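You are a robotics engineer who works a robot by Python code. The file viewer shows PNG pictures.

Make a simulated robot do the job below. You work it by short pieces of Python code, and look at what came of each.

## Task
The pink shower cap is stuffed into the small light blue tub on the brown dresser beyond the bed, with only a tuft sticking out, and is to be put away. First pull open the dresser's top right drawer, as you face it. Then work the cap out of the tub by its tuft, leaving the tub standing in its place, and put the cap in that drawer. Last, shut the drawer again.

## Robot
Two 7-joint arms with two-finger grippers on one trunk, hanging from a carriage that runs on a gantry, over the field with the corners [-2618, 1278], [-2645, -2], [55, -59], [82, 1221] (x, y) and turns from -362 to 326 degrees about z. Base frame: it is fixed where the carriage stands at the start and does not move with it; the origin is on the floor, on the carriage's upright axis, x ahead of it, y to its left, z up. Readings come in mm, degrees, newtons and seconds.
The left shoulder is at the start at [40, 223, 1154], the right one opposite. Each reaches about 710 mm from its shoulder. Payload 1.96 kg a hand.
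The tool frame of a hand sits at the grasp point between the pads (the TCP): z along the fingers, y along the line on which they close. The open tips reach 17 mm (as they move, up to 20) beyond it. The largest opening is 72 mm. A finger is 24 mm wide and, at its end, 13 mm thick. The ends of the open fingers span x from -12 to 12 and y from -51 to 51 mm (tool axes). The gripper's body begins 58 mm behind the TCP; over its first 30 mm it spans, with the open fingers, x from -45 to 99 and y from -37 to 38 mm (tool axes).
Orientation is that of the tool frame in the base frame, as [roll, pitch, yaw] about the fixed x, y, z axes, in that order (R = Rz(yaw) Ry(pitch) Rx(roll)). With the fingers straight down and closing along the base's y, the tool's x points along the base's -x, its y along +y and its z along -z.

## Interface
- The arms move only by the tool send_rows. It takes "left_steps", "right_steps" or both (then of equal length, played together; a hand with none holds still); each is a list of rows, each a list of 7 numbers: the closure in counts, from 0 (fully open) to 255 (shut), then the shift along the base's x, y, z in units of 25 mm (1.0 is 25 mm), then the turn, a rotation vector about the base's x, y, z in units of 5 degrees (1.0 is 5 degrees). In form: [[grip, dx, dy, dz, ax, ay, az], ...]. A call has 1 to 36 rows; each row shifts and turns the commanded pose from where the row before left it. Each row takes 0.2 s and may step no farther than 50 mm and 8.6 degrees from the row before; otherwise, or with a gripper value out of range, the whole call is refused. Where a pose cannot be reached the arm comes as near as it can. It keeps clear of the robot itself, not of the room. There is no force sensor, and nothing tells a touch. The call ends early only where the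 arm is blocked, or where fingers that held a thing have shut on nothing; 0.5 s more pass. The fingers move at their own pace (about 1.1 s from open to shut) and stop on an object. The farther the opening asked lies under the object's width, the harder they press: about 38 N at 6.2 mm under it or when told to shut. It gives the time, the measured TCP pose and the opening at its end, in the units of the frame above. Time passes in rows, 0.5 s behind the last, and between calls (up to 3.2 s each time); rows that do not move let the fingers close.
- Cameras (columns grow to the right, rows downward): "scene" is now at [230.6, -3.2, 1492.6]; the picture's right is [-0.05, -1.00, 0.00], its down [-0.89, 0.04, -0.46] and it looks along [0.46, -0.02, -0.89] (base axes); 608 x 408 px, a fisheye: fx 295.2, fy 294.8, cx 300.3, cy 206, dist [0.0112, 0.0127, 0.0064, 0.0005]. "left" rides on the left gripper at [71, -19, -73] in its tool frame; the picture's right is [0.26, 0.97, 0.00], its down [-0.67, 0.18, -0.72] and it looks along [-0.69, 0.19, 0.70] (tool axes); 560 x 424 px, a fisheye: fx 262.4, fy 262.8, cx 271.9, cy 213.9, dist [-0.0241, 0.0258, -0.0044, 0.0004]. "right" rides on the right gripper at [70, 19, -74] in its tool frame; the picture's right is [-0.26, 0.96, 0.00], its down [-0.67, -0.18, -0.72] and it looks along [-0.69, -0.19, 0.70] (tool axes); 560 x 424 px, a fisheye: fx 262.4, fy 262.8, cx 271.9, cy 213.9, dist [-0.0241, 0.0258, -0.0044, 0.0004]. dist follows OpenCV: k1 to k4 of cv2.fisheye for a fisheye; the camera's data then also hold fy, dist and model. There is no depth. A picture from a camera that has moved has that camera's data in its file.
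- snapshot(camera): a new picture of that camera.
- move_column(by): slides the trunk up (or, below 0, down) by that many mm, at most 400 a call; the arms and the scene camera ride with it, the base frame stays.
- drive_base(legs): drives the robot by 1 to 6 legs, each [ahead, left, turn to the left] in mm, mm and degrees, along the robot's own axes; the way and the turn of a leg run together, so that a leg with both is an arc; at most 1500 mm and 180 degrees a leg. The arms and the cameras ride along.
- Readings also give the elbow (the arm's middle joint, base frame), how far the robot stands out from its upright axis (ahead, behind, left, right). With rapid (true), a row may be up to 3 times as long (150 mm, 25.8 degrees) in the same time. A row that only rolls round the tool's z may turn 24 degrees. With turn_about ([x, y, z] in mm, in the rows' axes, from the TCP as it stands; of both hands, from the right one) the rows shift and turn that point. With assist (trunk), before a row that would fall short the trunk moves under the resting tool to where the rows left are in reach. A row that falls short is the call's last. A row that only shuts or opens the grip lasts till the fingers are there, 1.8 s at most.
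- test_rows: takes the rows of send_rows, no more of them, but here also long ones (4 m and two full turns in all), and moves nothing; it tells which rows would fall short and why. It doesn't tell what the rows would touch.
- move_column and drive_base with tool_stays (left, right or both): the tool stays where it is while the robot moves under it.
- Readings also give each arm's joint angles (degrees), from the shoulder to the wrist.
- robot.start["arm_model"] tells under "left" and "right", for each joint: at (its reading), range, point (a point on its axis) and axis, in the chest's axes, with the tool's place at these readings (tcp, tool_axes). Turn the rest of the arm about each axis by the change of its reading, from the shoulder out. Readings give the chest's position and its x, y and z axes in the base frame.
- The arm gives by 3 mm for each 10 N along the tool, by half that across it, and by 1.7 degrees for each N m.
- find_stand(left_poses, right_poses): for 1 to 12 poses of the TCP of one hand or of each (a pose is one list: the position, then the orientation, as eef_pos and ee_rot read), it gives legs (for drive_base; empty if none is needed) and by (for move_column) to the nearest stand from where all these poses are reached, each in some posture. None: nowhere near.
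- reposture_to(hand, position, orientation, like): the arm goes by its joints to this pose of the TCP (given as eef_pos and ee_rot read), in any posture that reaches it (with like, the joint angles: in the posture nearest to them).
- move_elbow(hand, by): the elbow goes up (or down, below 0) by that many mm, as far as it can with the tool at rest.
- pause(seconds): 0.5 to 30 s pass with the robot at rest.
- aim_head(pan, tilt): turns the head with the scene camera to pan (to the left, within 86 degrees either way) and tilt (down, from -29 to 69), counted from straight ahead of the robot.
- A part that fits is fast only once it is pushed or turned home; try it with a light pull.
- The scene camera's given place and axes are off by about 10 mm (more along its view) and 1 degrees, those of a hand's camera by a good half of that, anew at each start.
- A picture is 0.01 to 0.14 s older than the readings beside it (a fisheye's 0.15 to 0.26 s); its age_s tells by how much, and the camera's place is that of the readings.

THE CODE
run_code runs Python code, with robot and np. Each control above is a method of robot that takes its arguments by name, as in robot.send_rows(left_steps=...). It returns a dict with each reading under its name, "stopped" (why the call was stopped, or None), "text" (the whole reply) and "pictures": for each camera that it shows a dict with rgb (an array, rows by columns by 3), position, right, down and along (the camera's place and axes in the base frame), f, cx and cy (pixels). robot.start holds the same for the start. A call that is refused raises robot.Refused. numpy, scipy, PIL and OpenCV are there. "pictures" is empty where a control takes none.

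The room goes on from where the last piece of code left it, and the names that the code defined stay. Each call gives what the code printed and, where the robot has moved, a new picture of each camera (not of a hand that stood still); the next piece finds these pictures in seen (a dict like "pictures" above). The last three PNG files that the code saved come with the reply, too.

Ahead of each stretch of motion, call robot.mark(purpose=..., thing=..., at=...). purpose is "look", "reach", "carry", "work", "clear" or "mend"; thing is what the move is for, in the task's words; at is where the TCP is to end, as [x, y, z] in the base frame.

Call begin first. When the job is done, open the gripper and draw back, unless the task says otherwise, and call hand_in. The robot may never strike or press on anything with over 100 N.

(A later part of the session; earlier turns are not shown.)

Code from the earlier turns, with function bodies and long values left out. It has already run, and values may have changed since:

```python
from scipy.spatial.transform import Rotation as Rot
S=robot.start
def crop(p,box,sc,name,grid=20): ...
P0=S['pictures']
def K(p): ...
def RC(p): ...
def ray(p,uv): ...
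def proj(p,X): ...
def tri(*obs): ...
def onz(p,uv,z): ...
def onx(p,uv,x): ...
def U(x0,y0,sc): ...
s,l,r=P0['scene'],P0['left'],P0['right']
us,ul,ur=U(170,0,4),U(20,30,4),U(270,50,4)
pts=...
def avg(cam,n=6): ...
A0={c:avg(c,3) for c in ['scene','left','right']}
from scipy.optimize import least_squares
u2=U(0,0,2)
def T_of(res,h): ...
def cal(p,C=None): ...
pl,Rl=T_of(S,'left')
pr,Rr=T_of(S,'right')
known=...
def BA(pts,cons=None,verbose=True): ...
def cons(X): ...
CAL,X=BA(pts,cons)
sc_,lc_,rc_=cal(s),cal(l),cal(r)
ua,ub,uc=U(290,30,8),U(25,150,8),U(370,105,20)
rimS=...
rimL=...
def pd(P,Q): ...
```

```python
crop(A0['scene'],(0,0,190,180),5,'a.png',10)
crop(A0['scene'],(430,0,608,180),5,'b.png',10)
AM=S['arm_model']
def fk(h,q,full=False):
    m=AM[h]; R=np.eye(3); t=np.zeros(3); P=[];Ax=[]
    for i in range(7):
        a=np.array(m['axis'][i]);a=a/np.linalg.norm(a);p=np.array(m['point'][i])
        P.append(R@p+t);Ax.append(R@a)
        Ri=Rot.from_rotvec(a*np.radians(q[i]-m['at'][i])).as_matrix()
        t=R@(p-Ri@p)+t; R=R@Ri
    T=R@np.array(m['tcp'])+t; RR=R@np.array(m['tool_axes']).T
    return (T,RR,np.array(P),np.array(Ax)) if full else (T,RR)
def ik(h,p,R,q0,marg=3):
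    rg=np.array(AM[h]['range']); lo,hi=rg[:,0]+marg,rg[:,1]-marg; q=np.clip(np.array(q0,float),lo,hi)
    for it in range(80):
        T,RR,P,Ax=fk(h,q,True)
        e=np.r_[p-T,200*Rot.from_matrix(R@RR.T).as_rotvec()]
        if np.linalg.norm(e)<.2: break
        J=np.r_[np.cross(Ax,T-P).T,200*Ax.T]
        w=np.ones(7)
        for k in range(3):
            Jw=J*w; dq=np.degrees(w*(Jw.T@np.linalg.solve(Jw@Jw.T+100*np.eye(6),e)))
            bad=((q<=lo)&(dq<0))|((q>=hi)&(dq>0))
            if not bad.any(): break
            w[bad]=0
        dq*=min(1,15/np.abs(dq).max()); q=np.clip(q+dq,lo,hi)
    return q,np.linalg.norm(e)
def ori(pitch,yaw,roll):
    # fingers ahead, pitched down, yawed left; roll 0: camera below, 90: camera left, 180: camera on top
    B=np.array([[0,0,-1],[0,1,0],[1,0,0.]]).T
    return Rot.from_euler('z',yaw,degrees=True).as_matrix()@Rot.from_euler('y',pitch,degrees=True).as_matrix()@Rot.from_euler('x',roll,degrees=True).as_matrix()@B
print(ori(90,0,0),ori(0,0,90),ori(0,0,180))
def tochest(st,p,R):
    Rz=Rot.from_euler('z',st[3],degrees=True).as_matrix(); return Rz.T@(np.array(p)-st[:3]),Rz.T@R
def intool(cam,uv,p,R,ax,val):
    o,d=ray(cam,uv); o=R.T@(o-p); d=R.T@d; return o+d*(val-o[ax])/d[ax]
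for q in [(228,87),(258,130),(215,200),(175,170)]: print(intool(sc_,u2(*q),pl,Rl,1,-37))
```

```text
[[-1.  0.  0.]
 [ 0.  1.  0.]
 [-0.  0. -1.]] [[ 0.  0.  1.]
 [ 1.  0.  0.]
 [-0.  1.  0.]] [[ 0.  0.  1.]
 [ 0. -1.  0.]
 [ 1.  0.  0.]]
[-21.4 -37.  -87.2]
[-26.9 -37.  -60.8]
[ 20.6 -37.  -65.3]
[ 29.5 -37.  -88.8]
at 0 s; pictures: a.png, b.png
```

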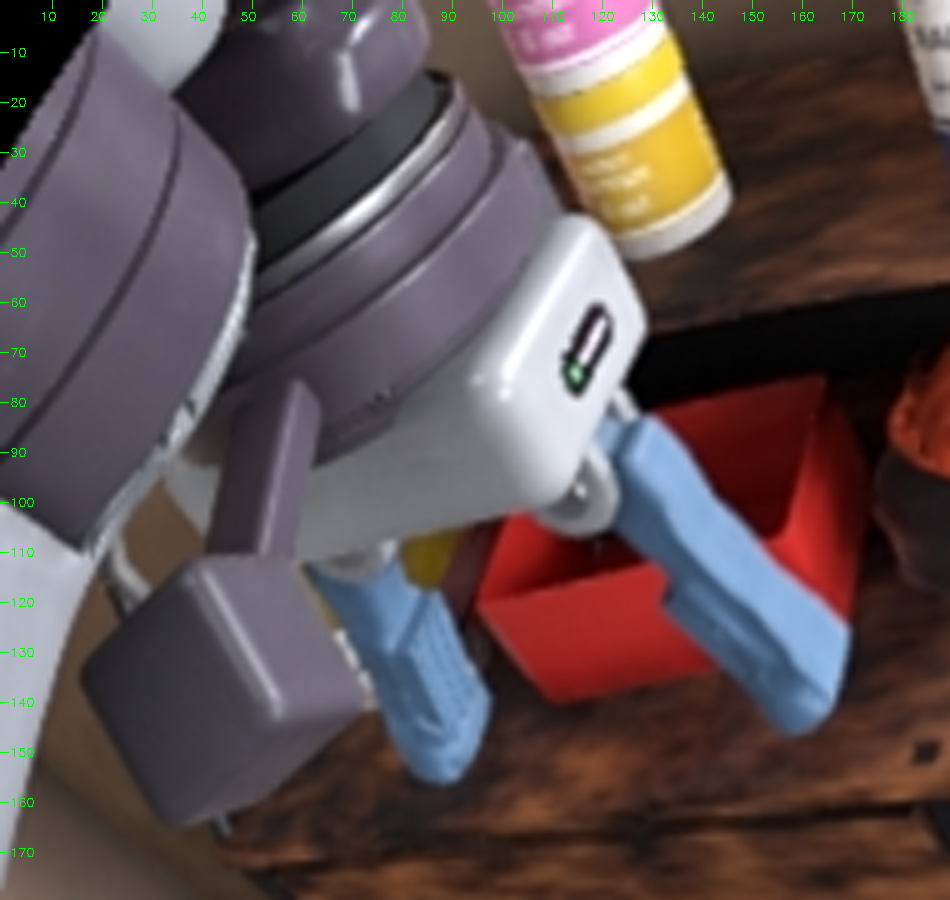

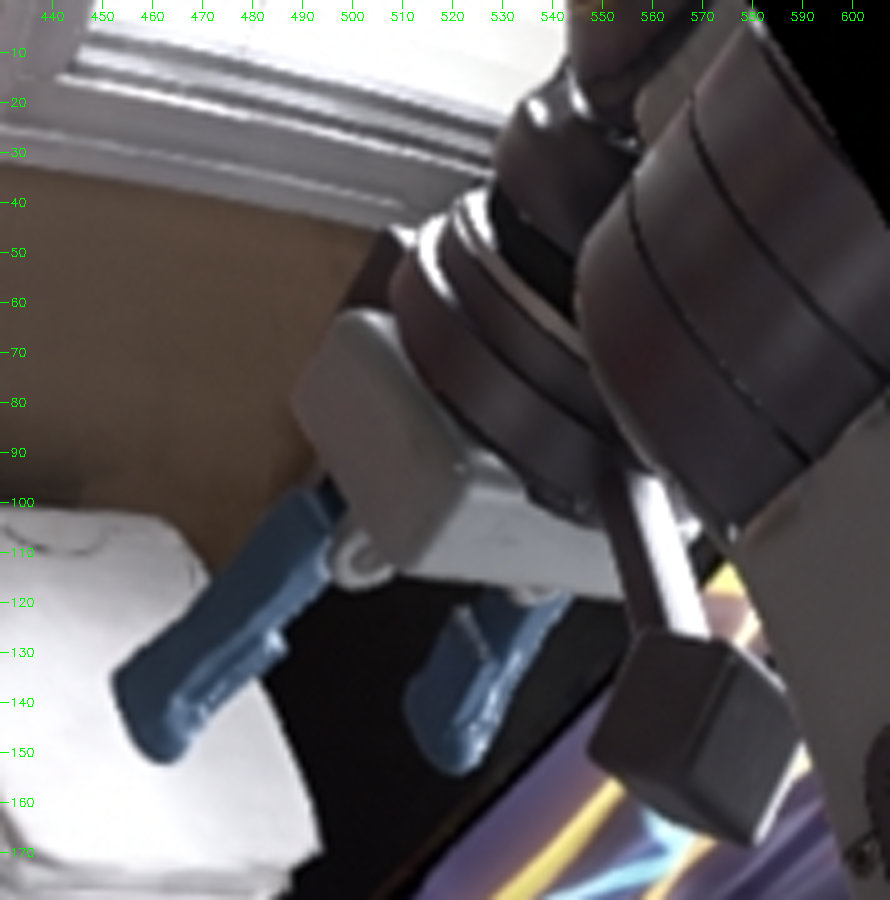

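```python
from scipy.spatial.transform import Slerp
def path(keys,n=8):
    out=[]
    for a,b in zip(keys[:-1],keys[1:]):
        a=np.array(a,float);b=np.array(b,float)
        for t in np.linspace(0,1,n+1)[1:]:
            v=a+(b-a)*t; out.append((v[:3],ori(*v[3:])))
    return out
def trial(st,kroll=180,kp=20,verbose=False):
    st=np.array(st,float); Rz=Rot.from_euler('z',st[3],degrees=True).as_matrix()
    p0=st[:3]+Rz@AM['right']['tcp']
    keys=[[*p0,90,st[3],0],[600,7,815,kp,-1.5,kroll],[661,6,797,kp,-1.5,kroll],[471,11,797,kp,-1.5,kroll],[430,11,815,kp,-1.5,kroll],[480,-50,1000,15,0,180],[730,-133,1062,8,0,180],[818,-133,1050,8,0,180],[818,-133,1090,0,0,180],[818,-60,1085,0,0,90],[700,-60,1085,0,0,90],[590,40,980,80,0,90],[590,40,750,80,0,90]]
    q=np.array(AM['right']['at']); E=[];Q=[]
    for p,R in path(keys):
        q,e=ik('right',*tochest(st,p,R),q);E.append(e);Q.append(q)
    Q=np.array(Q)
    print(st,'err',np.array(E).reshape(-1,8).max(1).round(0))
    if verbose: print(Q[7::8].round(0))
for hd in (20,30):
    for z in (1154,1054,980):
        trial([50,0,z,hd],verbose=True)
def eul(R): return Rot.from_matrix(R).as_euler('xyz',degrees=True).tolist()
ks=[[661,6,797,20,-1.5,180],[471,11,797,20,-1.5,180],[818,-133,1050,8,0,180],[818,-60,1085,0,0,90],[590,40,750,80,0,90]]
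print(robot.find_stand(right_poses=[k[:3]+eul(ori(*k[3:])) for k in ks])['text'])
```

```text
[  50.    0. 1154.   20.] err [0. 0. 0. 0. 4. 0. 0. 0. 0. 0. 0. 0.]
[[ 77.  14.  53.  77.  38.  74. 169.]
 [ 75.   7.  43.  56.  26.  57. 165.]
 [ 58.  19.  70.  95.  44. 103. 165.]
 [ 55.  21.  70. 105.  33. 112. 154.]
 [ 90.  46.  60. 140.  -2. 110. 114.]
 [ 96.  58.  69.  94.   1.  55. 105.]
 [ 90.  41.  71.  58.   1.  36. 108.]
 [ 93.  42.  68.  60.  -7.  39. 105.]
 [104.  19.  36.  51.  11.  41.  57.]
 [118.  34.  42.  96.  25.  68.  61.]
 [106.   7.  69.  49.  81. -15.  62.]
 [ 73.  -9.  38.  16.  48. -29.  70.]]
[  50.    0. 1054.   20.] err [ 0.  0.  0. 19. 22.  1.  0.  0.  0.  0. 85. 79.]
[[ 79.  26.  78.  93.  63.  80. 169.]
 [ 89.  19.  56.  78.  40.  63. 163.]
 [ 51.  30.  96. 116.  46. 112. 142.]
 [ 73.  29.  63. 126.  -0. 112. 122.]
 [112.  42.  51. 141. -49. 112.  73.]
 [ 67.  54. 132.  94.  21.  58.  81.]
 [ 77.  41. 124.  61.  10.  41.  69.]
 [ 79.  41. 120.  62.   1.  39.  66.]
 [ 99.  31.  81.  54.   9.  41.  11.]
 [ 99.  50.  89.  98.  22.  67.  18.]
 [101.  -4. 144.   5.  81.  61.  18.]
 [ 82.   6.  90.  36.  76.  12.  48.]]
[ 50.   0. 980.  20.] err [10.  5.  5. 31. 33. 30.  0.  0.  0.  0.  0.  0.]
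[[ 78.  29.  97.  99.  81.  81. 169.]
 [ 91.  28.  74.  86.  51.  67. 155.]
 [ 72.  35.  78. 128.  -0. 112. 108.]
 [ 72.  38.  79. 137.  -0. 112. 107.]
 [ 54.  37. 140. 141.   1. 112.  55.]
 [ 75.  47. 143.  88.  38.  61.  81.]
 [ 85.  37. 130.  55.  19.  43.  65.]
 [ 88.  37. 126.  56.  11.  40.  63.]
 [106.  27.  86.  46.  18.  37.   9.]
 [106.  45.  99.  92.  43.  63.  26.]
 [128. -14.  15.  33.  67. -79.  63.]
 [103.   7.  59.  55.  69. -18.  70.]]
[  50.    0. 1154.   30.] err [ 0.  0.  0. 15. 29. 12.  0.  0.  0.  0.  0.  0.]
[[ 74.  31.  59.  88.  39.  83. 169.]
 [ 77.  23.  46.  71.  28.  67. 168.]
 [ 53.  31.  73. 103.  38. 109. 162.]
 [ 68.  26.  46. 113.  -7. 112. 138.]
 [118.  17.   4. 141. -59. 112. 115.]
 [ 88.  77.  78. 104.  -4.  57.  95.]
 [ 86.  62.  79.  74.  -2.  41. 100.]
 [ 88.  63.  77.  76. -12.  43.  94.]
 [105.  46.  49.  71.  -0.  51.  31.]
 [119.  58.  38. 109.  -7.  74.  24.]
 [110.  28.  69.  73.  81. -10.  74.]
 [ 79.  19.  60.  52.  53.  -2.  70.]]
[  50.    0. 1054.   30.] err [13.  0.  9. 35. 60. 38.  0.  0.  0.  0. 48.  0.]
[[ 58.  39. 108. 102.  81.  94. 169.]
 [ 88.  36.  59.  90.  46.  71. 167.]
 [ 74.  40.  60. 126.  -0. 112. 128.]
 [ 75.  42.  59. 135.  -0. 112. 128.]
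 [132.  30.  14. 141. -81. 112.  73.]
 [ 57.  72. 143. 105.  31.  59.  95.]
 [ 66.  59. 134.  76.  14.  46.  74.]
 [ 68.  60. 130.  77.   4.  44.  69.]
 [ 92.  53.  95.  72.   5.  49.  -2.]
 [ 86.  67. 105. 110.  19.  72.   8.]
 [128.  19.  53.  67.  81. -32.  71.]
 [ 99.  23.  51.  72.  57.  -9.  81.]]
[ 50.   0. 980.  30.] err [18.  0. 20. 49. 69. 67. 53.  0.  0.  0.  0.  0.]
[[ 42.  37. 144. 113.  76.  99. 136.]
 [ 81.  45.  88.  98.  59.  76. 155.]
 [ 73.  50.  75. 138.  -0. 112. 113.]
 [ 72.  49.  76. 141.  -0. 112. 112.]
 [ 51.  49. 144. 141.  -8. 112.  52.]
 [ 67.  40. 144.  96. -73.  89. -33.]
 [ 80.  56. 134.  71.  26.  47.  74.]
 [ 82.  57. 131.  72.  17.  45.  69.]
 [104.  49.  94.  66.  19.  47.   3.]
 [ 98.  60. 113. 102.  55.  68.  28.]
 [137.   7.  35.  54.  81. -54.  61.]
 [112.  24.  49.  78.  61. -16.  84.]]
legs: [[19.6, -55.3, 0.0], [0.0, 0.0, 60.0]]
by: 0.0
at 0 s; pictures: scene
```

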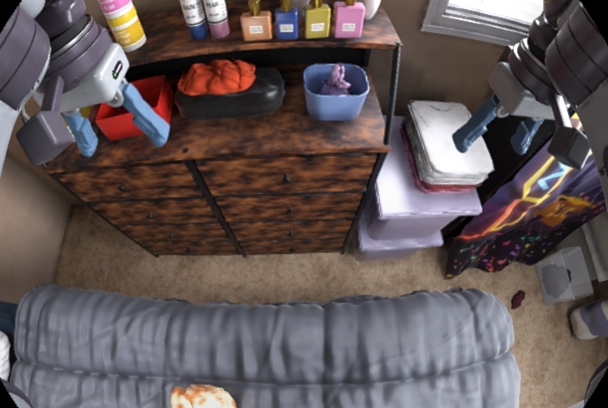

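```python
for st in ([50,40,1154,22],[50,60,1154,25],[50,60,1110,22]):
    trial(st,kroll=0,kp=30,verbose=True)
```

```text
[  50.   40. 1154.   22.] err [ 0.  0.  6. 30. 98.  6.  0.  0.  0.  0.  0.  0.]
[[ 95.  -1.  19.  87.  50.  46.  35.]
 [ 89.  -1.  12.  69.  34.  37.  23.]
 [ 86. -20.  19. 102.  81.  44.  80.]
 [ 92. -20.  24. 113.  81.  41.  83.]
 [ 24.  44. 144. 141.  70. 111. 132.]
 [134.  29.  -0.  97.   4.  50. 164.]
 [115.  26.   5.  64.   2.  33. 166.]
 [118.  26.   4.  66.   0.  40. 165.]
 [109.  -3. -23.  60.  19.  31. 124.]
 [126. -12. -12. 101.  38.  50. 139.]
 [133.  -7.  -3.  84.  -3. -40. 119.]
 [ 92.  -7.  -5.  59.   0. -24. 119.]]
[  50.   60. 1154.   25.] err [  0.   0.   8.  32. 118.  21.   0.   0.   0.   0.   0.   0.]
[[ 95.   6.  19.  93.  50.  52.  36.]
 [ 91.   5.  11.  76.  33.  42.  24.]
 [ 85. -20.  13. 107.  81.  43.  90.]
 [ 92. -20.  19. 118.  81.  41.  91.]
 [ 21.  51. 144. 141.  73. 112. 143.]
 [139.  44.  -1. 100.  -5.  50. 145.]
 [118.  39.  10.  68.  -2.  34. 152.]
 [121.  39.   8.  70.  -7.  41. 149.]
 [115.   7. -16.  67.  15.  39. 111.]
 [132.   6.  -5. 106.  35.  59. 121.]
 [136.   4.   5.  91.  13. -36. 107.]
 [ 95.   3.   5.  67.   9. -18. 108.]]
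[  50.   60. 1110.   22.] err [  0.   0.   9.  30. 119.  28.   0.   0.   0.   0.  40.   0.]
[[104.   3.  19.  99.  50.  47.  36.]
 [100.   3.  12.  82.  34.  39.  23.]
 [ 97. -20.  19. 116.  81.  42.  87.]
 [103. -20.  26. 126.  81.  38.  89.]
 [125.   7.  -2. 141. -81. 112. 101.]
 [ 46.  66. 143.  99.   9.  49.  77.]
 [ 60.  50. 137.  66.   5.  34.  63.]
 [ 61.  50. 135.  68.  -3.  32.  60.]
 [ 82.  46.  97.  65.  -6.  40.  -7.]
 [ 81.  65.  93. 106. -14.  62. -11.]
 [117.  23.  64.  70.  81. -19.  66.]
 [ 87.  20.  58.  61.  55.  -4.  68.]]
at 0 s; pictures: none, as the robot has not moved
```

```python
trial([50,60,1154,21],kroll=180,kp=25,verbose=True)
th=np.radians(21); V=np.array([[np.sin(th),-(1-np.cos(th))],[1-np.cos(th),np.sin(th)]])/th
leg=np.linalg.solve(V,[50,60]); print(leg)
robot.mark(purpose="reach",thing="the dresser's top right drawer",at=[661,6,797])
res=robot.drive_base(legs=[[float(leg[0]),float(leg[1]),21.0]])
print(res['text'])
```

```text
[  50.   60. 1154.   21.] err [ 0.  0.  0.  0. 24.  9.  0.  0.  0.  0.  0.  0.]
[[ 84.  26.  46.  90.  33.  71. 169.]
 [ 82.  19.  38.  71.  22.  56. 166.]
 [ 63.  32.  63. 108.  38.  99. 164.]
 [ 57.  35.  68. 117.  35. 109. 157.]
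 [ 24.  47. 144. 141.  74. 108. 138.]
 [134.  26.  -6.  96.  -1.  49. 166.]
 [114.  25.   1.  62.  -0.  32. 169.]
 [117.  25.  -1.  64.  -2.  39. 168.]
 [108.  -4. -28.  60.  16.  31. 127.]
 [125. -14. -17. 102.  34.  51. 141.]
 [133. -10. -10.  85. -13. -38. 122.]
 [ 92.  -8. -11.  61.  -7. -23. 123.]]
[60.4 50.2]
t: 1.6
left_eef_pos: [378.8, 357.3, 1304.3]
left_ee_rot: [-180.0, -0.1, -158.8]
left_finger_gap: 72.0
left_joint angles: [158.7, -7.3, 7.0, 53.8, 16.9, -104.7, -7.2]
left_elbow: [132.6, 291.9, 1382.3]
right_eef_pos: [514.9, -11.6, 1281.1]
right_ee_rot: [-180.0, 0.0, -158.9]
right_finger_gap: 72.3
right_joint angles: [161.5, -3.8, -1.1, 64.4, 29.0, -98.1, -28.6]
right_elbow: [262.8, -78.3, 1394.0]
trunk travel left (down, up): [-477.0, 363.0]
robot x, y, heading: [51.1, 62.6, 21.1]
stands out: [459.0, 94.0, 279.0, 287.0]
chest position: [49.9, 61.0, 1154.4]
chest axes: [[0.9326, 0.3609, -0.0001], [-0.3609, 0.9326, -0.0002], [0.0, 0.0002, 1.0]]
head pan, tilt: [-2.6, 62.5]
at 2 s; pictures: scene, right, left
```

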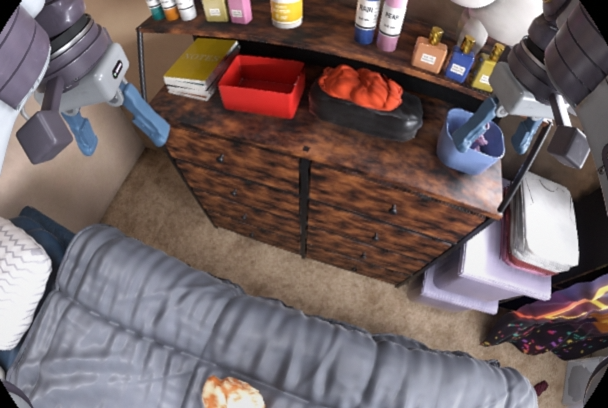

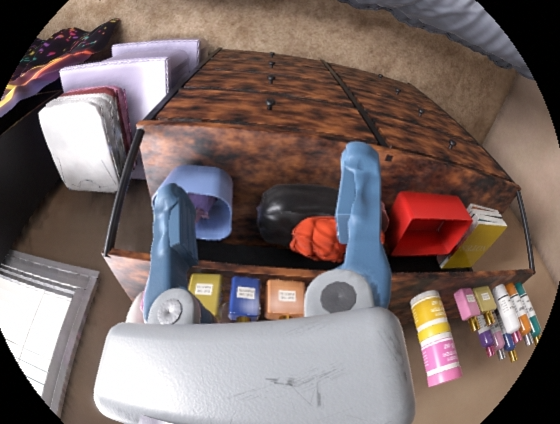

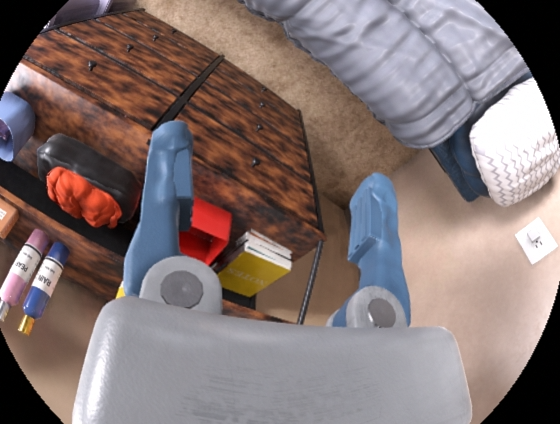

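```python
def keep():
    d={}
    for c in seen: d[c]=dict(seen[c]); d[c]['cam']=c
    return d
P1=keep(); last=res
from scipy.interpolate import PchipInterpolator
def mkrows(fun,grip,p0,R0,step=40,ang=8.0,ease=True):
    ts=np.linspace(0,1,401); PR=[fun(t) for t in ts]
    c=[0]
    for (a,Ra),(b,Rb) in zip(PR[:-1],PR[1:]):
        c.append(c[-1]+max(np.linalg.norm(b-a)/step,np.degrees(Rot.from_matrix(Rb@Ra.T).magnitude())/ang,1e-9))
    c=np.array(c); n=int(np.ceil(c[-1]+(1 if ease else 0)))
    w=np.ones(n)
    if ease and n>2: w[0]=w[-1]=.5
    u=np.cumsum(w)/w.sum(); rows=[];p,R=np.array(p0,float),R0
    for ui in u:
        q,Q=fun(np.interp(ui*c[-1],c,ts)); g=grip(ui) if callable(grip) else grip
        rows.append([float(round(g)),*((q-p)/25).tolist(),*(Rot.from_matrix(Q@R.T).as_rotvec(degrees=True)/5).tolist()]); p,R=q,Q
    return rows,p,R
def spline(keys,ts=None):
    keys=np.array(keys,float)
    if ts is None:
        d=[max(np.linalg.norm(b[:3]-a[:3])/40,np.linalg.norm(b[3:]-a[3:])/8) for a,b in zip(keys[:-1],keys[1:])]
        ts=np.r_[0,np.cumsum(d)]/np.sum(d)
    f=PchipInterpolator(ts,keys)
    return lambda t:(f(t)[:3],ori(*f(t)[3:]))
CP,CR=T_of(last,'right')
Rg=ori(25,-1.5,180); rv=Rot.from_matrix(Rg@CR.T).as_rotvec(degrees=True); print(rv,np.linalg.norm(rv))
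pf=spline([[*CP,0,0,0],[555,0,1000,0,0,0],[615,7,812,0,0,0]],[0,.55,1])
f=lambda t:(pf(t)[0],Rot.from_rotvec(rv*t,degrees=True).as_matrix()@CR)
rows,p,R=mkrows(f,lambda u:90*u,CP,CR)
print(len(rows)); print(robot.test_rows(right_steps=rows)['text'])
f2=spline([[*CP,90,21.1,0],[555,0,1000,54,8,100],[615,7,812,25,-1.5,180]],[0,.55,1])
rows2,p,R=mkrows(f2,lambda u:90*u,CP,CR)
print(len(rows2)); print(robot.test_rows(right_steps=rows2)['text'])
ST=np.array([50,61,1154.4,21.15])
def sim(fun,q,n=12):
    for i,t in enumerate(np.linspace(0,1,3*n+1)):
        q,e=ik('right',*tochest(ST,*fun(t)),q)
        if i%3==0: print(fun(t)[0],q.round(0),round(e,1))
sim(f,last['right_joint angles']);print();sim(f2,last['right_joint angles'])
for c in P1: print(c,proj(cal(P1[c]),[X['knob1'],X['mark'],X['knob2']]).tolist())
crop(P1['right'],(130,60,410,260),4,'a.png',10)
crop(P1['scene'],(290,90,520,270),5,'b.png',10)
crop(P1['left'],(0,20,170,180),6,'c.png',10)
```

```text
[-86.4 -14.9 135. ] 160.97540366163267
22
every row is in reach
28
every row is in reach
[ 514.9  -11.6 1281.1] [162.  -4.  -1.  65.  29. -98. -29.] 0.0
[ 518.7   -9.6 1234.9] [162.  -6.   0.  76.  26. -87. -35.] 0.0
[ 523.6   -7.7 1189.9] [161. -10.   1.  85.  23. -76. -41.] 0.0
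[ 529.3   -5.9 1146.2] [159. -15.   1.  92.  20. -65. -47.] 0.0
[ 535.7   -4.2 1103.9] [156. -20.   0.  97.  18. -54. -52.] 0.0
[ 542.8   -2.5 1062.8] [151. -20.   6. 101.  29. -42. -62.] 0.0
[ 550.3   -0.9 1023.2] [144. -20.  10. 103.  37. -29. -70.] 0.0
[558.3   0.6 984.8] [136. -20.  13. 104.  44. -16. -77.] 0.1
[567.5   2.  947.7] [126. -20.  13. 103.  49.  -3. -84.] 0.0
[578.    3.4 911.9] [117. -20.  11. 101.  53.  10. -92.] 0.1
[589.5   4.7 877.3] [ 107.  -20.    7.   96.   54.   21. -100.] 0.0
[601.9   5.9 844. ] [  98.  -20.    1.   91.   51.   30. -109.] 0.0
[615.   7. 812.] [  90.  -20.   -7.   84.   45.   38. -120.] 0.0

[ 514.9  -11.6 1281.1] [162.  -4.  -1.  65.  29. -98. -29.] 0.0
[ 518.7   -9.6 1234.9] [164.   4.  12.  78.  45. -78. -16.] 0.0
[ 523.6   -7.7 1189.9] [164.  15.  25.  90.  52. -59.   4.] 0.0
[ 529.3   -5.9 1146.2] [161.  23.  31. 101.  53. -41.  27.] 0.0
[ 535.7   -4.2 1103.9] [156.  28.  34. 109.  52. -26.  48.] 0.0
[ 542.8   -2.5 1062.8] [151.  31.  35. 115.  51. -11.  69.] 0.0
[ 550.3   -0.9 1023.2] [144.  31.  35. 118.  50.   4.  89.] 0.0
[558.3   0.6 984.8] [135.  30.  35. 119.  49.  18. 108.] 0.0
[567.5   2.  947.7] [126.  28.  35. 117.  49.  30. 126.] 0.0
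[578.    3.4 911.9] [116.  26.  36. 113.  49.  42. 143.] 0.0
[589.5   4.7 877.3] [105.  25.  38. 106.  48.  52. 157.] 0.0
[601.9   5.9 844. ] [ 95.  25.  40.  97.  43.  60. 167.] 0.0
[615.   7. 812.] [ 84.  25.  43.  87.  30.  67. 169.] 0.2
scene [[391.90174713478757, 209.91359139733714], [305.3935732045943, 147.74601542299246], [374.75304604725045, 236.97315663678523]]
right [[269.6658344394756, 103.02398477657712], [388.55612349519686, 158.41759506483126], [270.4439347121092, 78.3753410570632]]
left [[91.54977163603675, 66.13041414611044], [149.62211414963468, 144.23179841456397], [128.80355669415215, 48.249122837502284]]
at 2 s; pictures: scene, a.png, b.png, c.png
```

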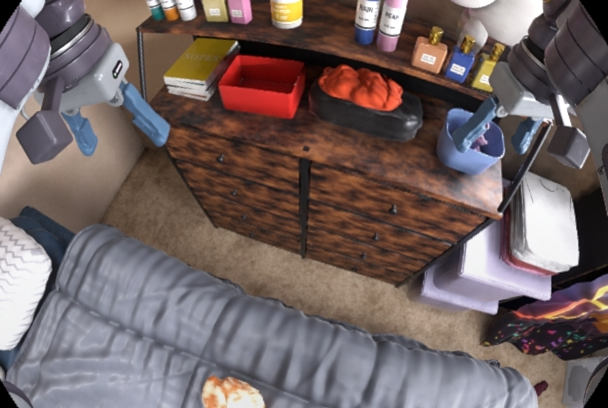

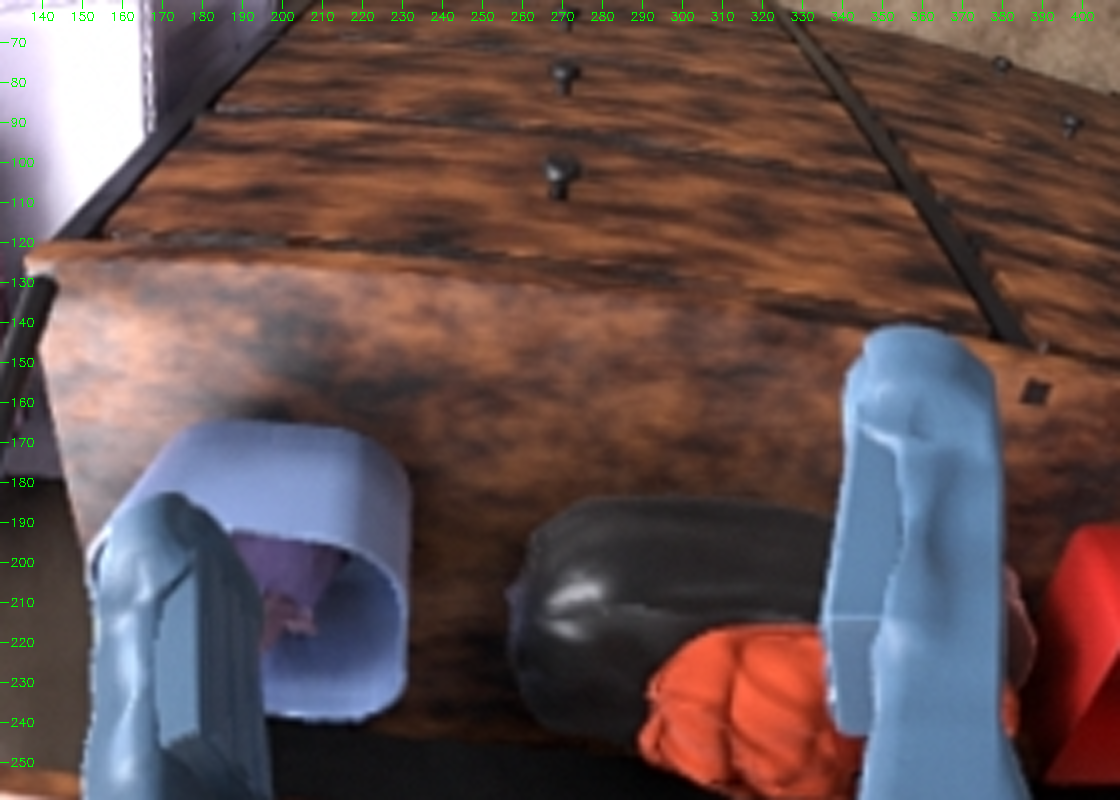

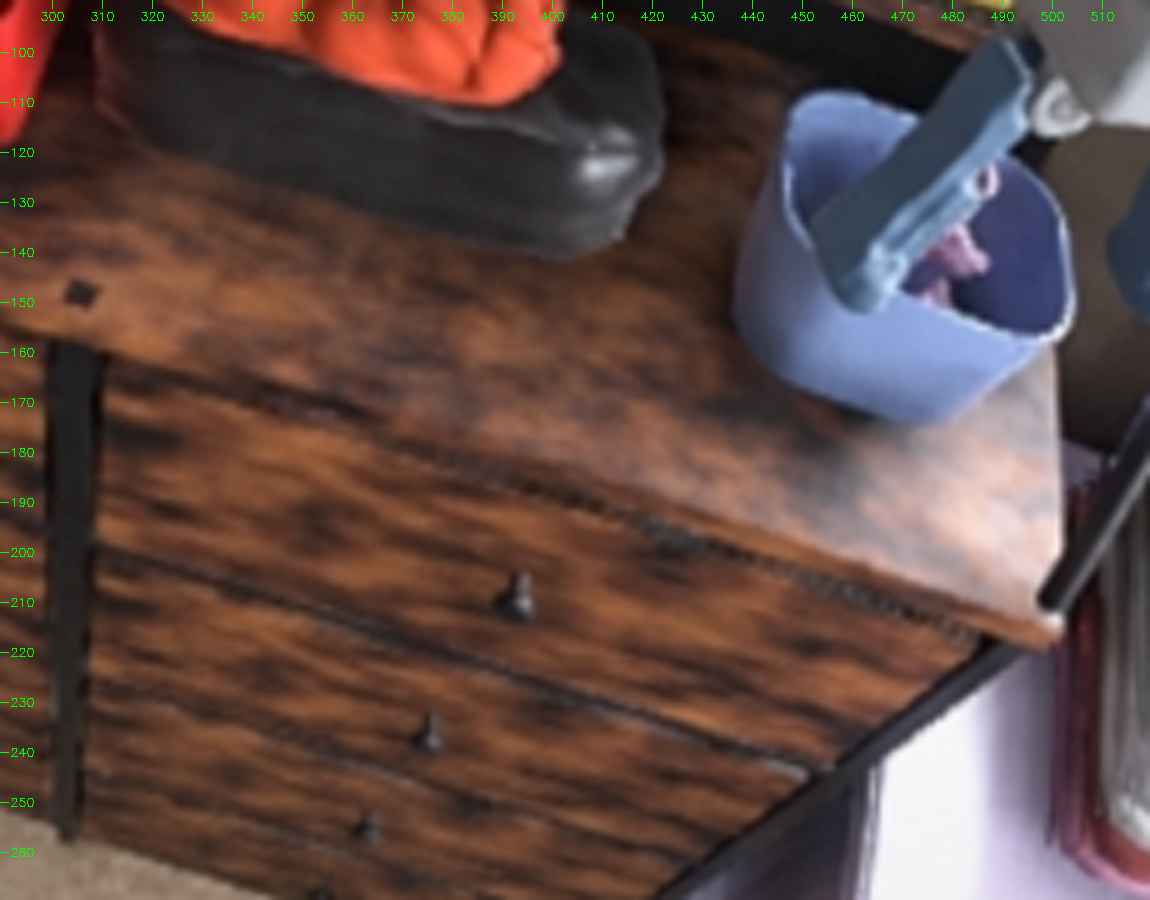

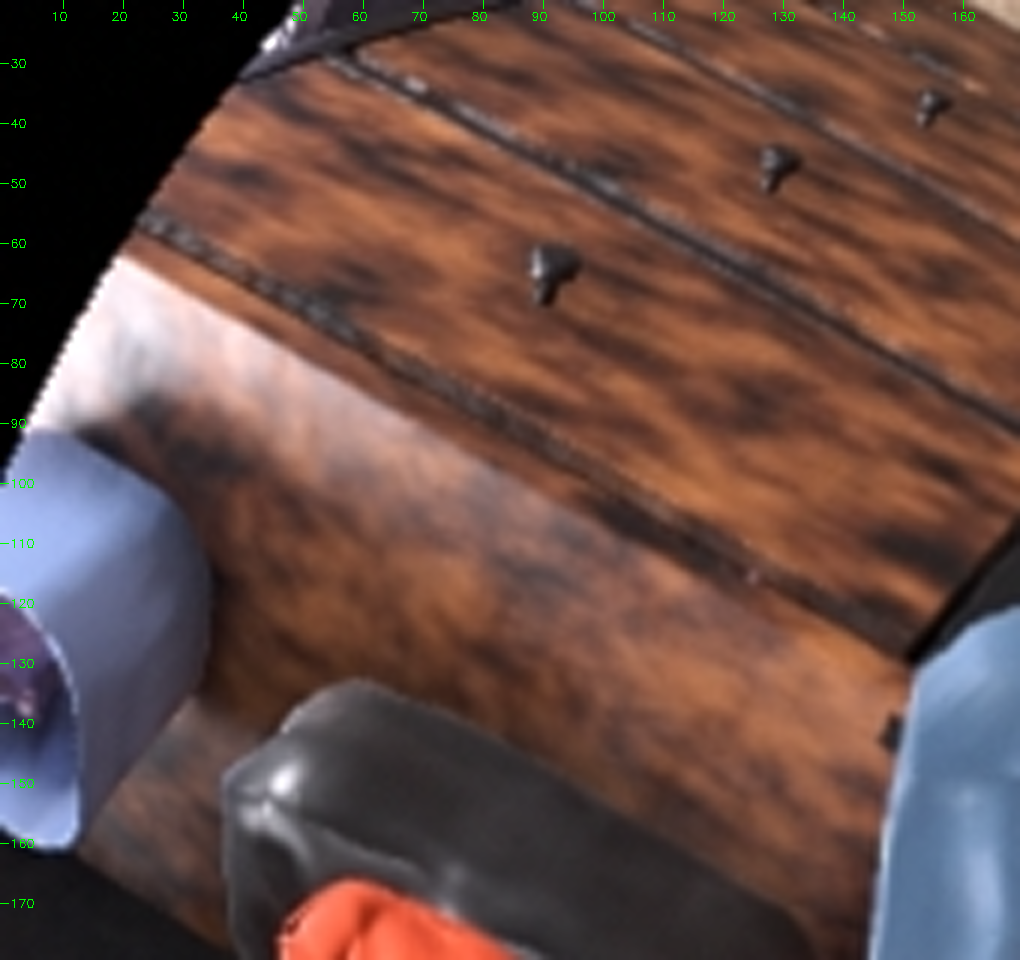

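```python
s1,l1,r1=P1['scene'],P1['left'],P1['right']
a_,b_,c_=U(130,60,4),U(290,90,5),U(0,20,6)
pts['knob1']+=[(r1,a_(561,170)),(s1,b_(517,603)),(l1,c_(553,265))]
pts['knob2']+=[(r1,a_(565,71)),(s1,b_(428,739)),(l1,c_(778,160))]
pts['knob3']+=[(r1,a_(569,14)),(s1,b_(366,831)),(l1,c_(933,102))]
pts['mark']+=[(r1,a_(1036,392)),(s1,b_(82,293))]
pts['topcorner']+=[(r1,a_(24,261)),(s1,b_(1062,630))]
pts['knobL2']+=[(r1,a_(1186,183))][:0]
pts['knobL3']+=[(r1,a_(1072,122))]
pts['knobL4']+=[(r1,a_(1002,64))]
robot.mark(purpose="reach",thing="knob of the dresser's top right drawer",at=[661,6,797])
last=robot.send_rows(right_steps=rows2); CK=np.array([615,7,812,25,-1.5,180.]); CP,CR=CK[:3],ori(*CK[3:])
def rep(x):
    print({k:x[k] for k in ['stopped','t','right_eef_pos','right_ee_rot','right_finger_gap','right_joint angles','right_elbow','chest position']})
    p,R=T_of(x,'right'); print('err',p-CP,Rot.from_matrix(R@CR.T).as_rotvec(degrees=True))
rep(last)
```

```text
{'stopped': None, 't': 7.8, 'right_eef_pos': [614.4, 6.5, 813.4], 'right_ee_rot': [-179.9, -65.2, -1.5], 'right_finger_gap': 46.7, 'right_joint angles': [81.4, 29.2, 47.4, 87.8, 21.1, 69.5, 155.9], 'right_elbow': [422.4, -150.4, 1099.4], 'chest position': [50.1, 60.3, 1155.3]}
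err [-0.6 -0.5  1.4] [ 0.  -0.2  0.1]
at 8 s; pictures: scene, right
```

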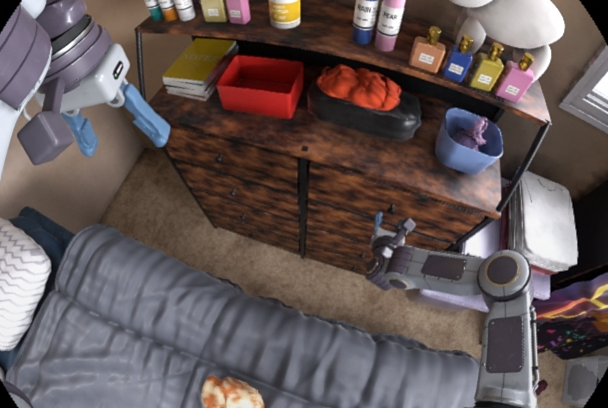

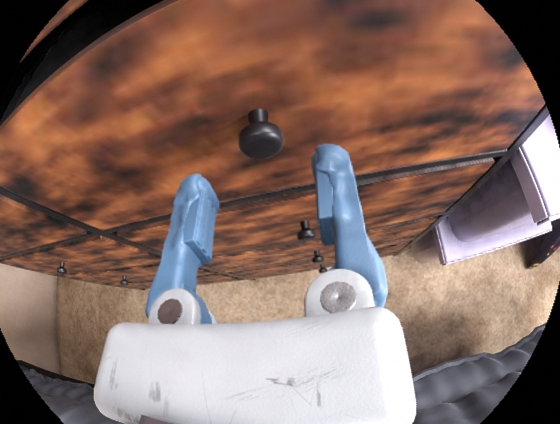

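```python
P2=keep(); r2,s2=P2['right'],P2['scene']
for n in ['knob1','knob2','knob3','knob4','knobL2','knobL3']: print(n,proj(cal(r2),X[n]))
crop(r2,(170,90,370,280),5,'a.png',10)
crop(r2,(30,230,160,300),6,'b.png',10)
crop(s2,(400,40,570,230),5,'c.png',10)
```

```text
knob1 [[253.2 118.3]]
knob2 [[304.3 226.4]]
knob3 [[316.9 254.8]]
knob4 [[322.2 267.1]]
knobL2 [[ 58.6 264.4]]
knobL3 [[122.2 278.3]]
at 8 s; pictures: a.png, b.png, c.png
```

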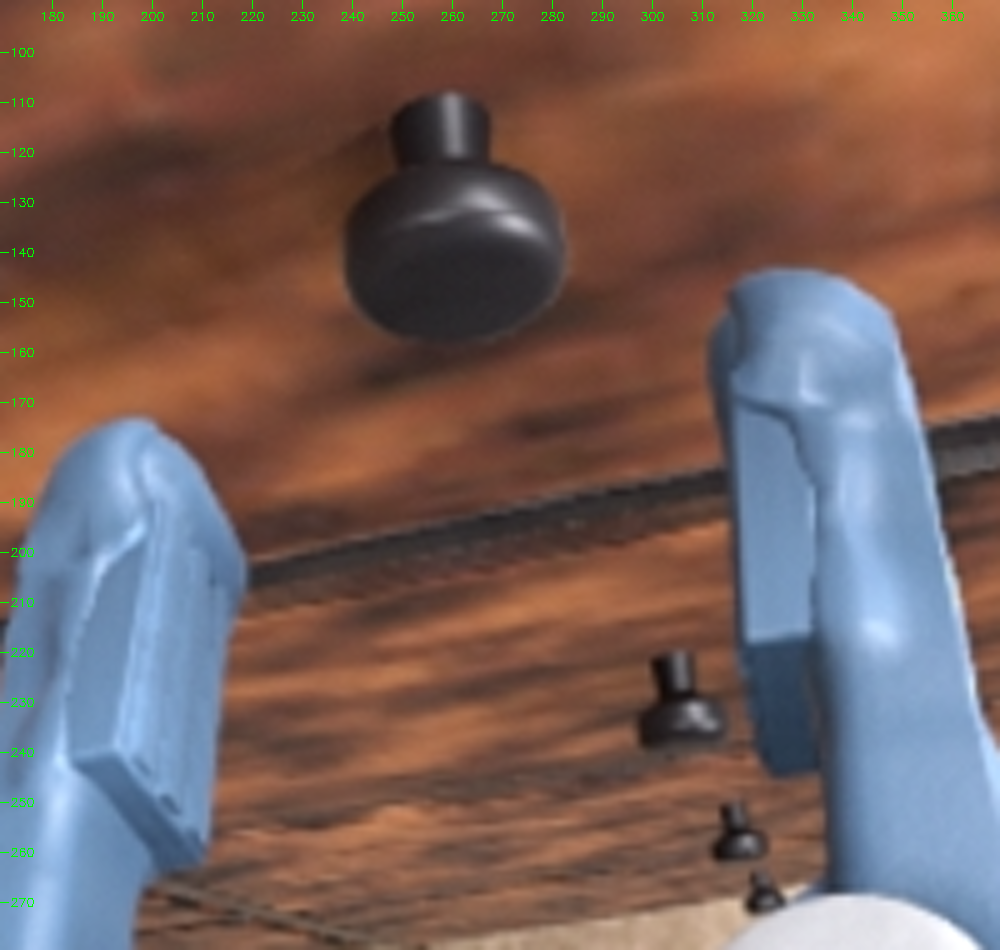

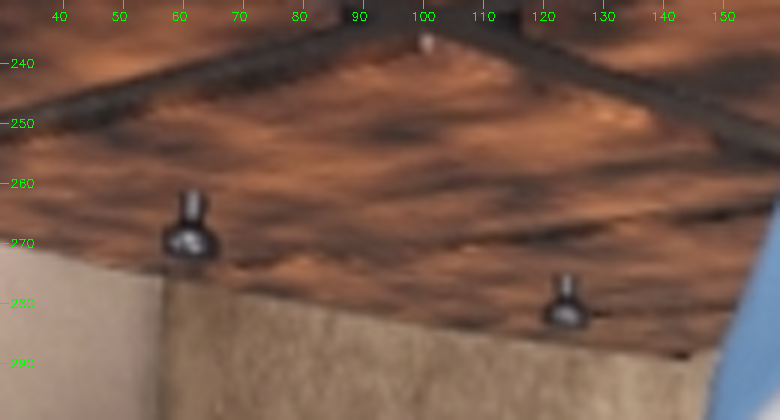

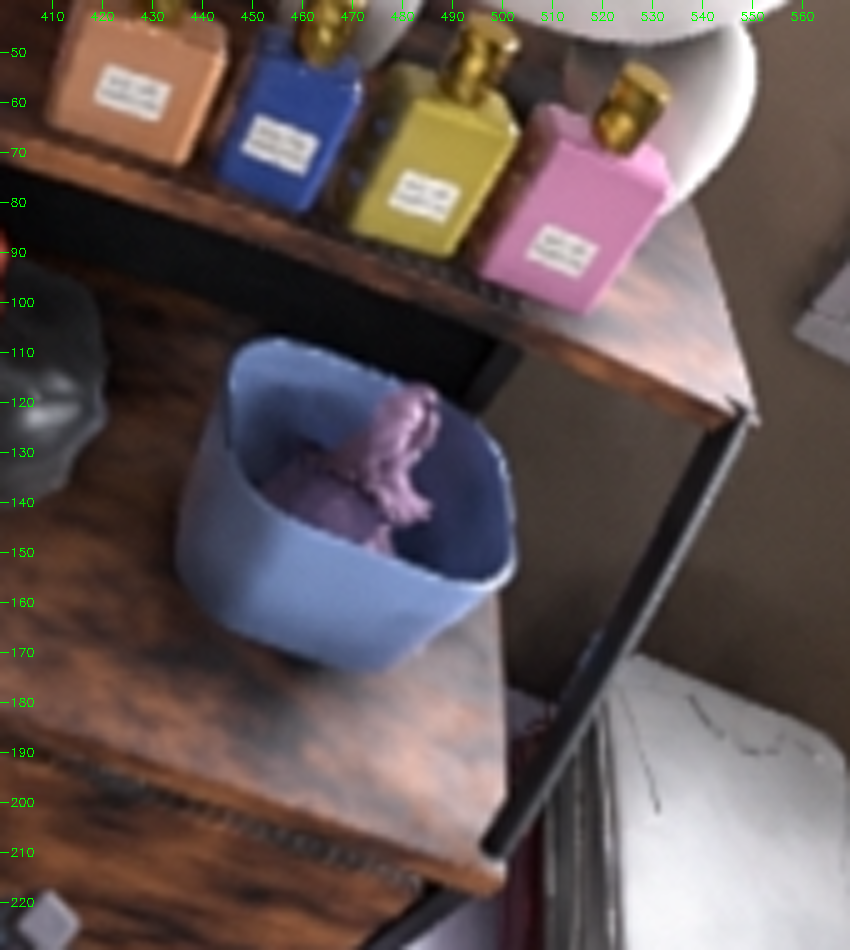

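```python
a_,b_,c_=U(170,90,5),U(30,230,6),U(400,40,5)
pts['knob1']+=[(r2,a_(455,250))]
pts['knob2']+=[(r2,a_(682,722))]
pts['knob3']+=[(r2,a_(739,844))]
pts['knob4']+=[(r2,a_(765,901))]
pts['knobL2']+=[(r2,b_(190,243))]
pts['knobL3']+=[(r2,b_(566,314))]
pts['orangelabel']+=[(s2,c_(133,94))];pts['bluelabel']+=[(s2,c_(281,145))];pts['yellabel']+=[(s2,c_(425,196))];pts['pinklabel']+=[(s2,c_(563,253))]
pts['shelfcorner']+=[(s2,c_(759,422))];pts['tufttop']+=[(s2,c_(424,389))]
CAL,X=BA(pts,cons)
print('knob base',tri((cal(r2),a_(440,128)),(cal(r1),U(130,60,4)(559,197)),(cal(s1),U(290,90,5)(523,576)),(cal(l1),U(0,20,6)(543,301))))
p_,R_=T_of(last,'right')
for uv in [a_(190,470),a_(765,310),a_(125,752),a_(200,862),a_(740,643),a_(765,775)]: print(intool(cal(r2),uv,p_,R_,0,0),intool(r2,uv,p_,R_,0,0))
print('dia',np.linalg.norm(ray(cal(r2),a_(345,255))[1]-ray(cal(r2),a_(566,245))[1])*np.linalg.norm(X['knob1']-cal(r2)['position']))
```

```text
cost 42.98777854188394
scene [5.82, -2.28, 6.47, -1.17, 0.22, 0.62]
left [-2.57, 5.29, 11.89, 0.16, 0.21, -1.21]
right [6.82, -0.95, 3.41, -0.09, -0.07, -0.4]
knob1 [661.2   4.9 794.1] [0.9 0.2 0.4 0.3 1.4 0.9 0.2]
knob2 [662.1   5.2 586.4] [0.6 0.5 0.1 0.6 0.7 1.1 0.4]
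knob3 [662.6   5.4 376.7] [0.2 0.4 0.6 0.4 0.4 0.5 0.6]
mark [693.3 259.8 917.7] [0.3 0.6 0.2 0.4 0.5]
topcorner [ 670.9 -259.8  918. ] [1.1 0.7 0.2 1.2 0.9]
shelfcorner [ 789.4 -262.9 1144.2] [0.1 0.5 0.4]
tufttop [ 822.7 -133.2 1059.5] [0.6 0.2 0.8]
pinklabel [ 797.5 -139.8 1175.5] [0.2 0.3 0.4]
yellabel [ 797.4  -74.8 1175.8] [0.3 0.6 0.4 0.6]
bluelabel [ 796.2  -10.8 1175.7] [0.8 0.2 0.4]
orangelabel [ 799.6   51.5 1174.8] [0.2 0.1 0.1]
foot [ 683.2 -252.4   -1.4] [0.7 0.5 0.1]
midfoot [692.5 262.8   2.7] [0.3 0.6 0.4]
knobL1 [672.7 517.8 795.3] [0.2 0.4]
knobL2 [672.3 517.5 585.5] [0.3 0.4 0.2 0.9]
knobL3 [672.8 517.4 376.5] [0.5 0.1 0.5 0.4 0.3]
knobL4 [673.5 517.3 168.3] [0.5 0.4 0.3 0.4]
knob4 [662.9   5.7 168.4] [0.3 0.4 0.6 0.1]
sock [  283.  -1316.5   -23.1] [0.2 0.2]
leftfoot [702.2 776.4  -1.3] [0.5 0.1 0.4]
boxc [ 590.  -663.3  666.3] [0.4 1.1 1.2]
tap [ 495.1 -839.1    0.9] [0.2 0.2 0.5]
knob base (array([677.1,   4. , 796.4]), array([0.6, 1. , 3.1, 1.7]))
[  0.  -25.4  24.6] [  0.  -34.   27.2]
[ 0.  29.9 30.2] [ 0.  24.5 32.4]
[  0.  -24.3  -9.7] [  0.  -33.   -9.1]
[  0.  -15.8 -21. ] [  0.  -24.1 -21.1]
[ 0.  22.5 -9.4] [ 0.  16.4 -9.2]
[  0.   22.8 -20.8] [  0.   16.7 -21.2]
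dia 23.121904387871858
at 8 s; pictures: none, as the robot has not moved
```

```python
def plan(keys,grip,step=40,ang=8,ts=None,ease=True):
    ks=[CK.tolist()]+[list(k) for k in keys]
    return mkrows(spline(ks,ts),grip,CP,CR,step,ang,ease)[0]
def go(rows,end):
    global last,CK,CP,CR
    last=robot.send_rows(right_steps=rows); CK=np.array(end,float); CP,CR=CK[:3],ori(*CK[3:]); rep(last); return last
k=[654,5.8,797,25,-1.3,180]
rows=plan([k],90,step=15)+[[255,0,0,0,0,0,0]]
robot.mark(purpose="reach",thing="knob of the dresser's top right drawer",at=k[:3])
go(rows,k); print(last['text'])
```

```text
{'stopped': None, 't': 10.1, 'right_eef_pos': [654.1, 5.7, 799.1], 'right_ee_rot': [180.0, -65.1, -1.3], 'right_finger_gap': 18.4, 'right_joint angles': [77.7, 27.7, 48.3, 75.4, 11.7, 60.9, 146.6], 'right_elbow': [423.2, -140.9, 1087.7], 'chest position': [50.0, 60.0, 1153.2]}
err [ 0.1 -0.1  2.1] [-0.  -0.1 -0. ]
t: 10.1
left_eef_pos: [378.4, 357.7, 1305.6]
left_ee_rot: [-180.0, -0.1, -158.8]
left_finger_gap: 72.0
left_joint angles: [158.7, -7.3, 7.0, 53.8, 16.9, -104.7, -7.2]
left_elbow: [132.7, 291.0, 1385.2]
right_eef_pos: [654.1, 5.7, 799.1]
right_ee_rot: [180.0, -65.1, -1.3]
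right_finger_gap: 18.4
right_joint angles: [77.7, 27.7, 48.3, 75.4, 11.7, 60.9, 146.6]
right_elbow: [423.2, -140.9, 1087.7]
right joints allow a turn about the tool's z of: [140.0, -360.0]
trunk travel left (down, up): [-477.0, 363.0]
robot x, y, heading: [51.3, 62.8, 21.1]
stands out: [573.0, 94.0, 280.0, 401.0]
chest position: [50.0, 60.0, 1153.2]
chest axes: [[0.9324, 0.3613, 0.0], [-0.3613, 0.9324, 0.0], [0.0, 0.0, 1.0]]
head pan, tilt: [-2.6, 62.5]
at 10 s; pictures: scene, right
```

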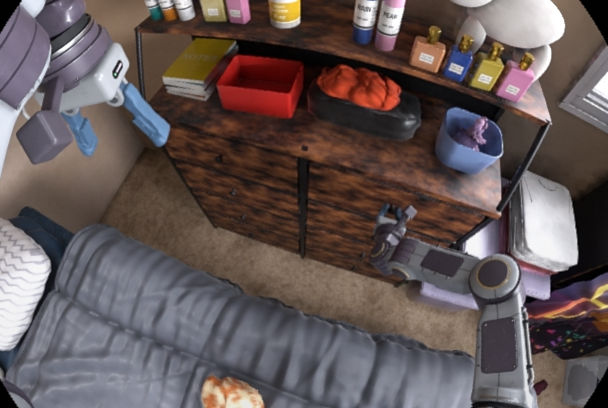

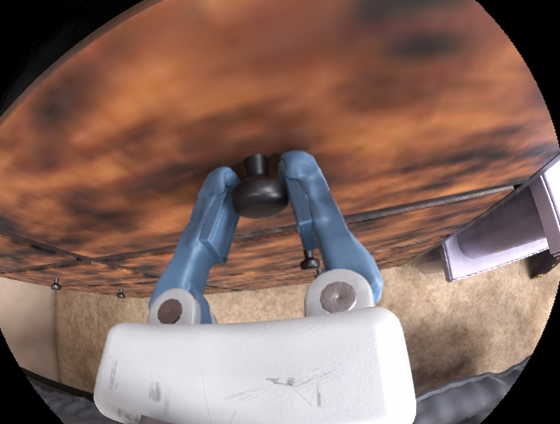

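```python
P3=keep()
k=[474,9.6,797,25,-1.3,180]
rows=plan([k],255,step=14)
print(robot.test_rows(right_steps=rows)['text'])
robot.mark(purpose="work",thing="the dresser's top right drawer",at=k[:3])
go(rows,k)
```

```text
every row is in reach
{'stopped': None, 't': 13.4, 'right_eef_pos': [477.5, 9.8, 799.2], 'right_ee_rot': [179.8, -65.5, -1.4], 'right_finger_gap': 18.4, 'right_joint angles': [71.4, 30.3, 47.3, 109.7, 8.5, 97.8, 147.4], 'right_elbow': [412.1, -159.9, 1061.3], 'chest position': [51.5, 59.4, 1152.8]}
err [3.5 0.2 2.2] [-0.1 -0.5 -0.3]
at 13 s; pictures: scene, right
```

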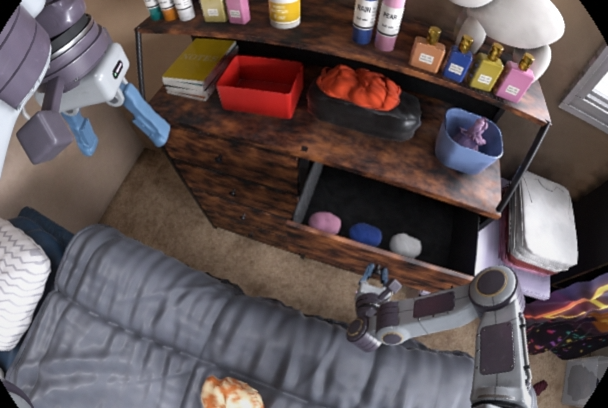

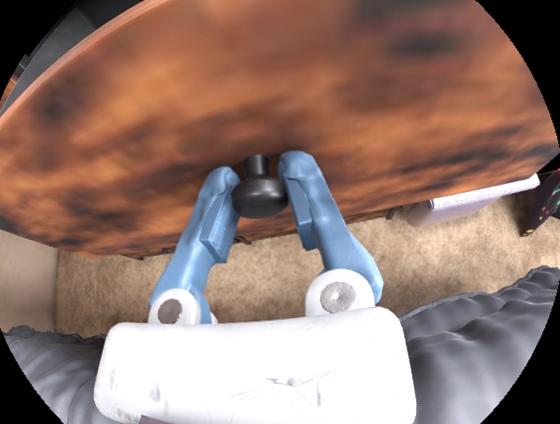

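```python
P4=keep(); s4=P4['scene']; l4=avg('left',3); l4['cam']='left'
def gam(p,g=.6):
    q=dict(p); q['rgb']=(255*(p['rgb']/255.)**g).astype(np.uint8); return q
crop(gam(s4),(280,140,510,310),5,'a.png',10)
crop(gam(l4),(20,0,240,160),5,'b.png',10)
KT=[715,-133,1068,8,0,180]
keys=[[452,8,825,26,0,180],[462,-15,925,26,2,180],[570,-95,1040,16,1,180],KT]
rows=[[60,0,0,0,0,0,0]]+plan(keys,60,step=32)
print(len(rows),robot.test_rows(right_steps=rows)['text'])
sim(spline([CK.tolist()]+keys),last['right_joint angles'])
```

```text
left 5.285117560923252 [ 320.3  314.2 1378. ]
17 right hand would fall short: row 8 (row 8: joint 4 at its end (1 is at the shoulder); short by 21.0 mm and 1.0 degrees; another posture of the arm reaches the last pose; with assist the robot looks for a place from which the rows are in reach)
[474.    9.6 797. ] [ 71.  30.  47. 110.   8.  97. 148.] 0.0
[452.    7.7 827.9] [ 73.  34.  49. 120.   9. 102. 144.] 0.0
[454.1   1.5 866.2] [ 77.  41.  51. 129.  10. 103. 139.] 0.0
[458.7  -8.7 905.9] [ 81.  49.  55. 137.   9. 102. 132.] 0.0
[466.  -20.7 938.8] [ 18.  45. 144. 141.  65. 102. 130.] 1.0
[482.8 -37.9 969.8] [ 22.  52. 144. 141.  56.  97. 124.] 13.7
[507.8 -58.  998.6] [ 26.  62. 144. 141.  46.  89. 120.] 15.4
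[ 537.1  -77.8 1022.5] [ 28.  74. 144. 141.  32.  80. 112.] 4.9
[ 567.3  -93.8 1039. ] [ 35.  81. 135. 137.  13.  73. 100.] 0.2
[ 598.5 -105.9 1049.7] [ 38.  82. 132. 131.   5.  67.  93.] 0.1
[ 633.9 -116.7 1059. ] [ 40.  79. 132. 123.   2.  62.  89.] 0.0
[ 673.  -125.8 1065.5] [ 42.  75. 132. 113.  -0.  56.  83.] 0.0
[ 715. -133. 1068.] [ 46.  69. 131. 101.  -3.  49.  77.] 0.0
at 13 s; pictures: scene, a.png, b.png
```

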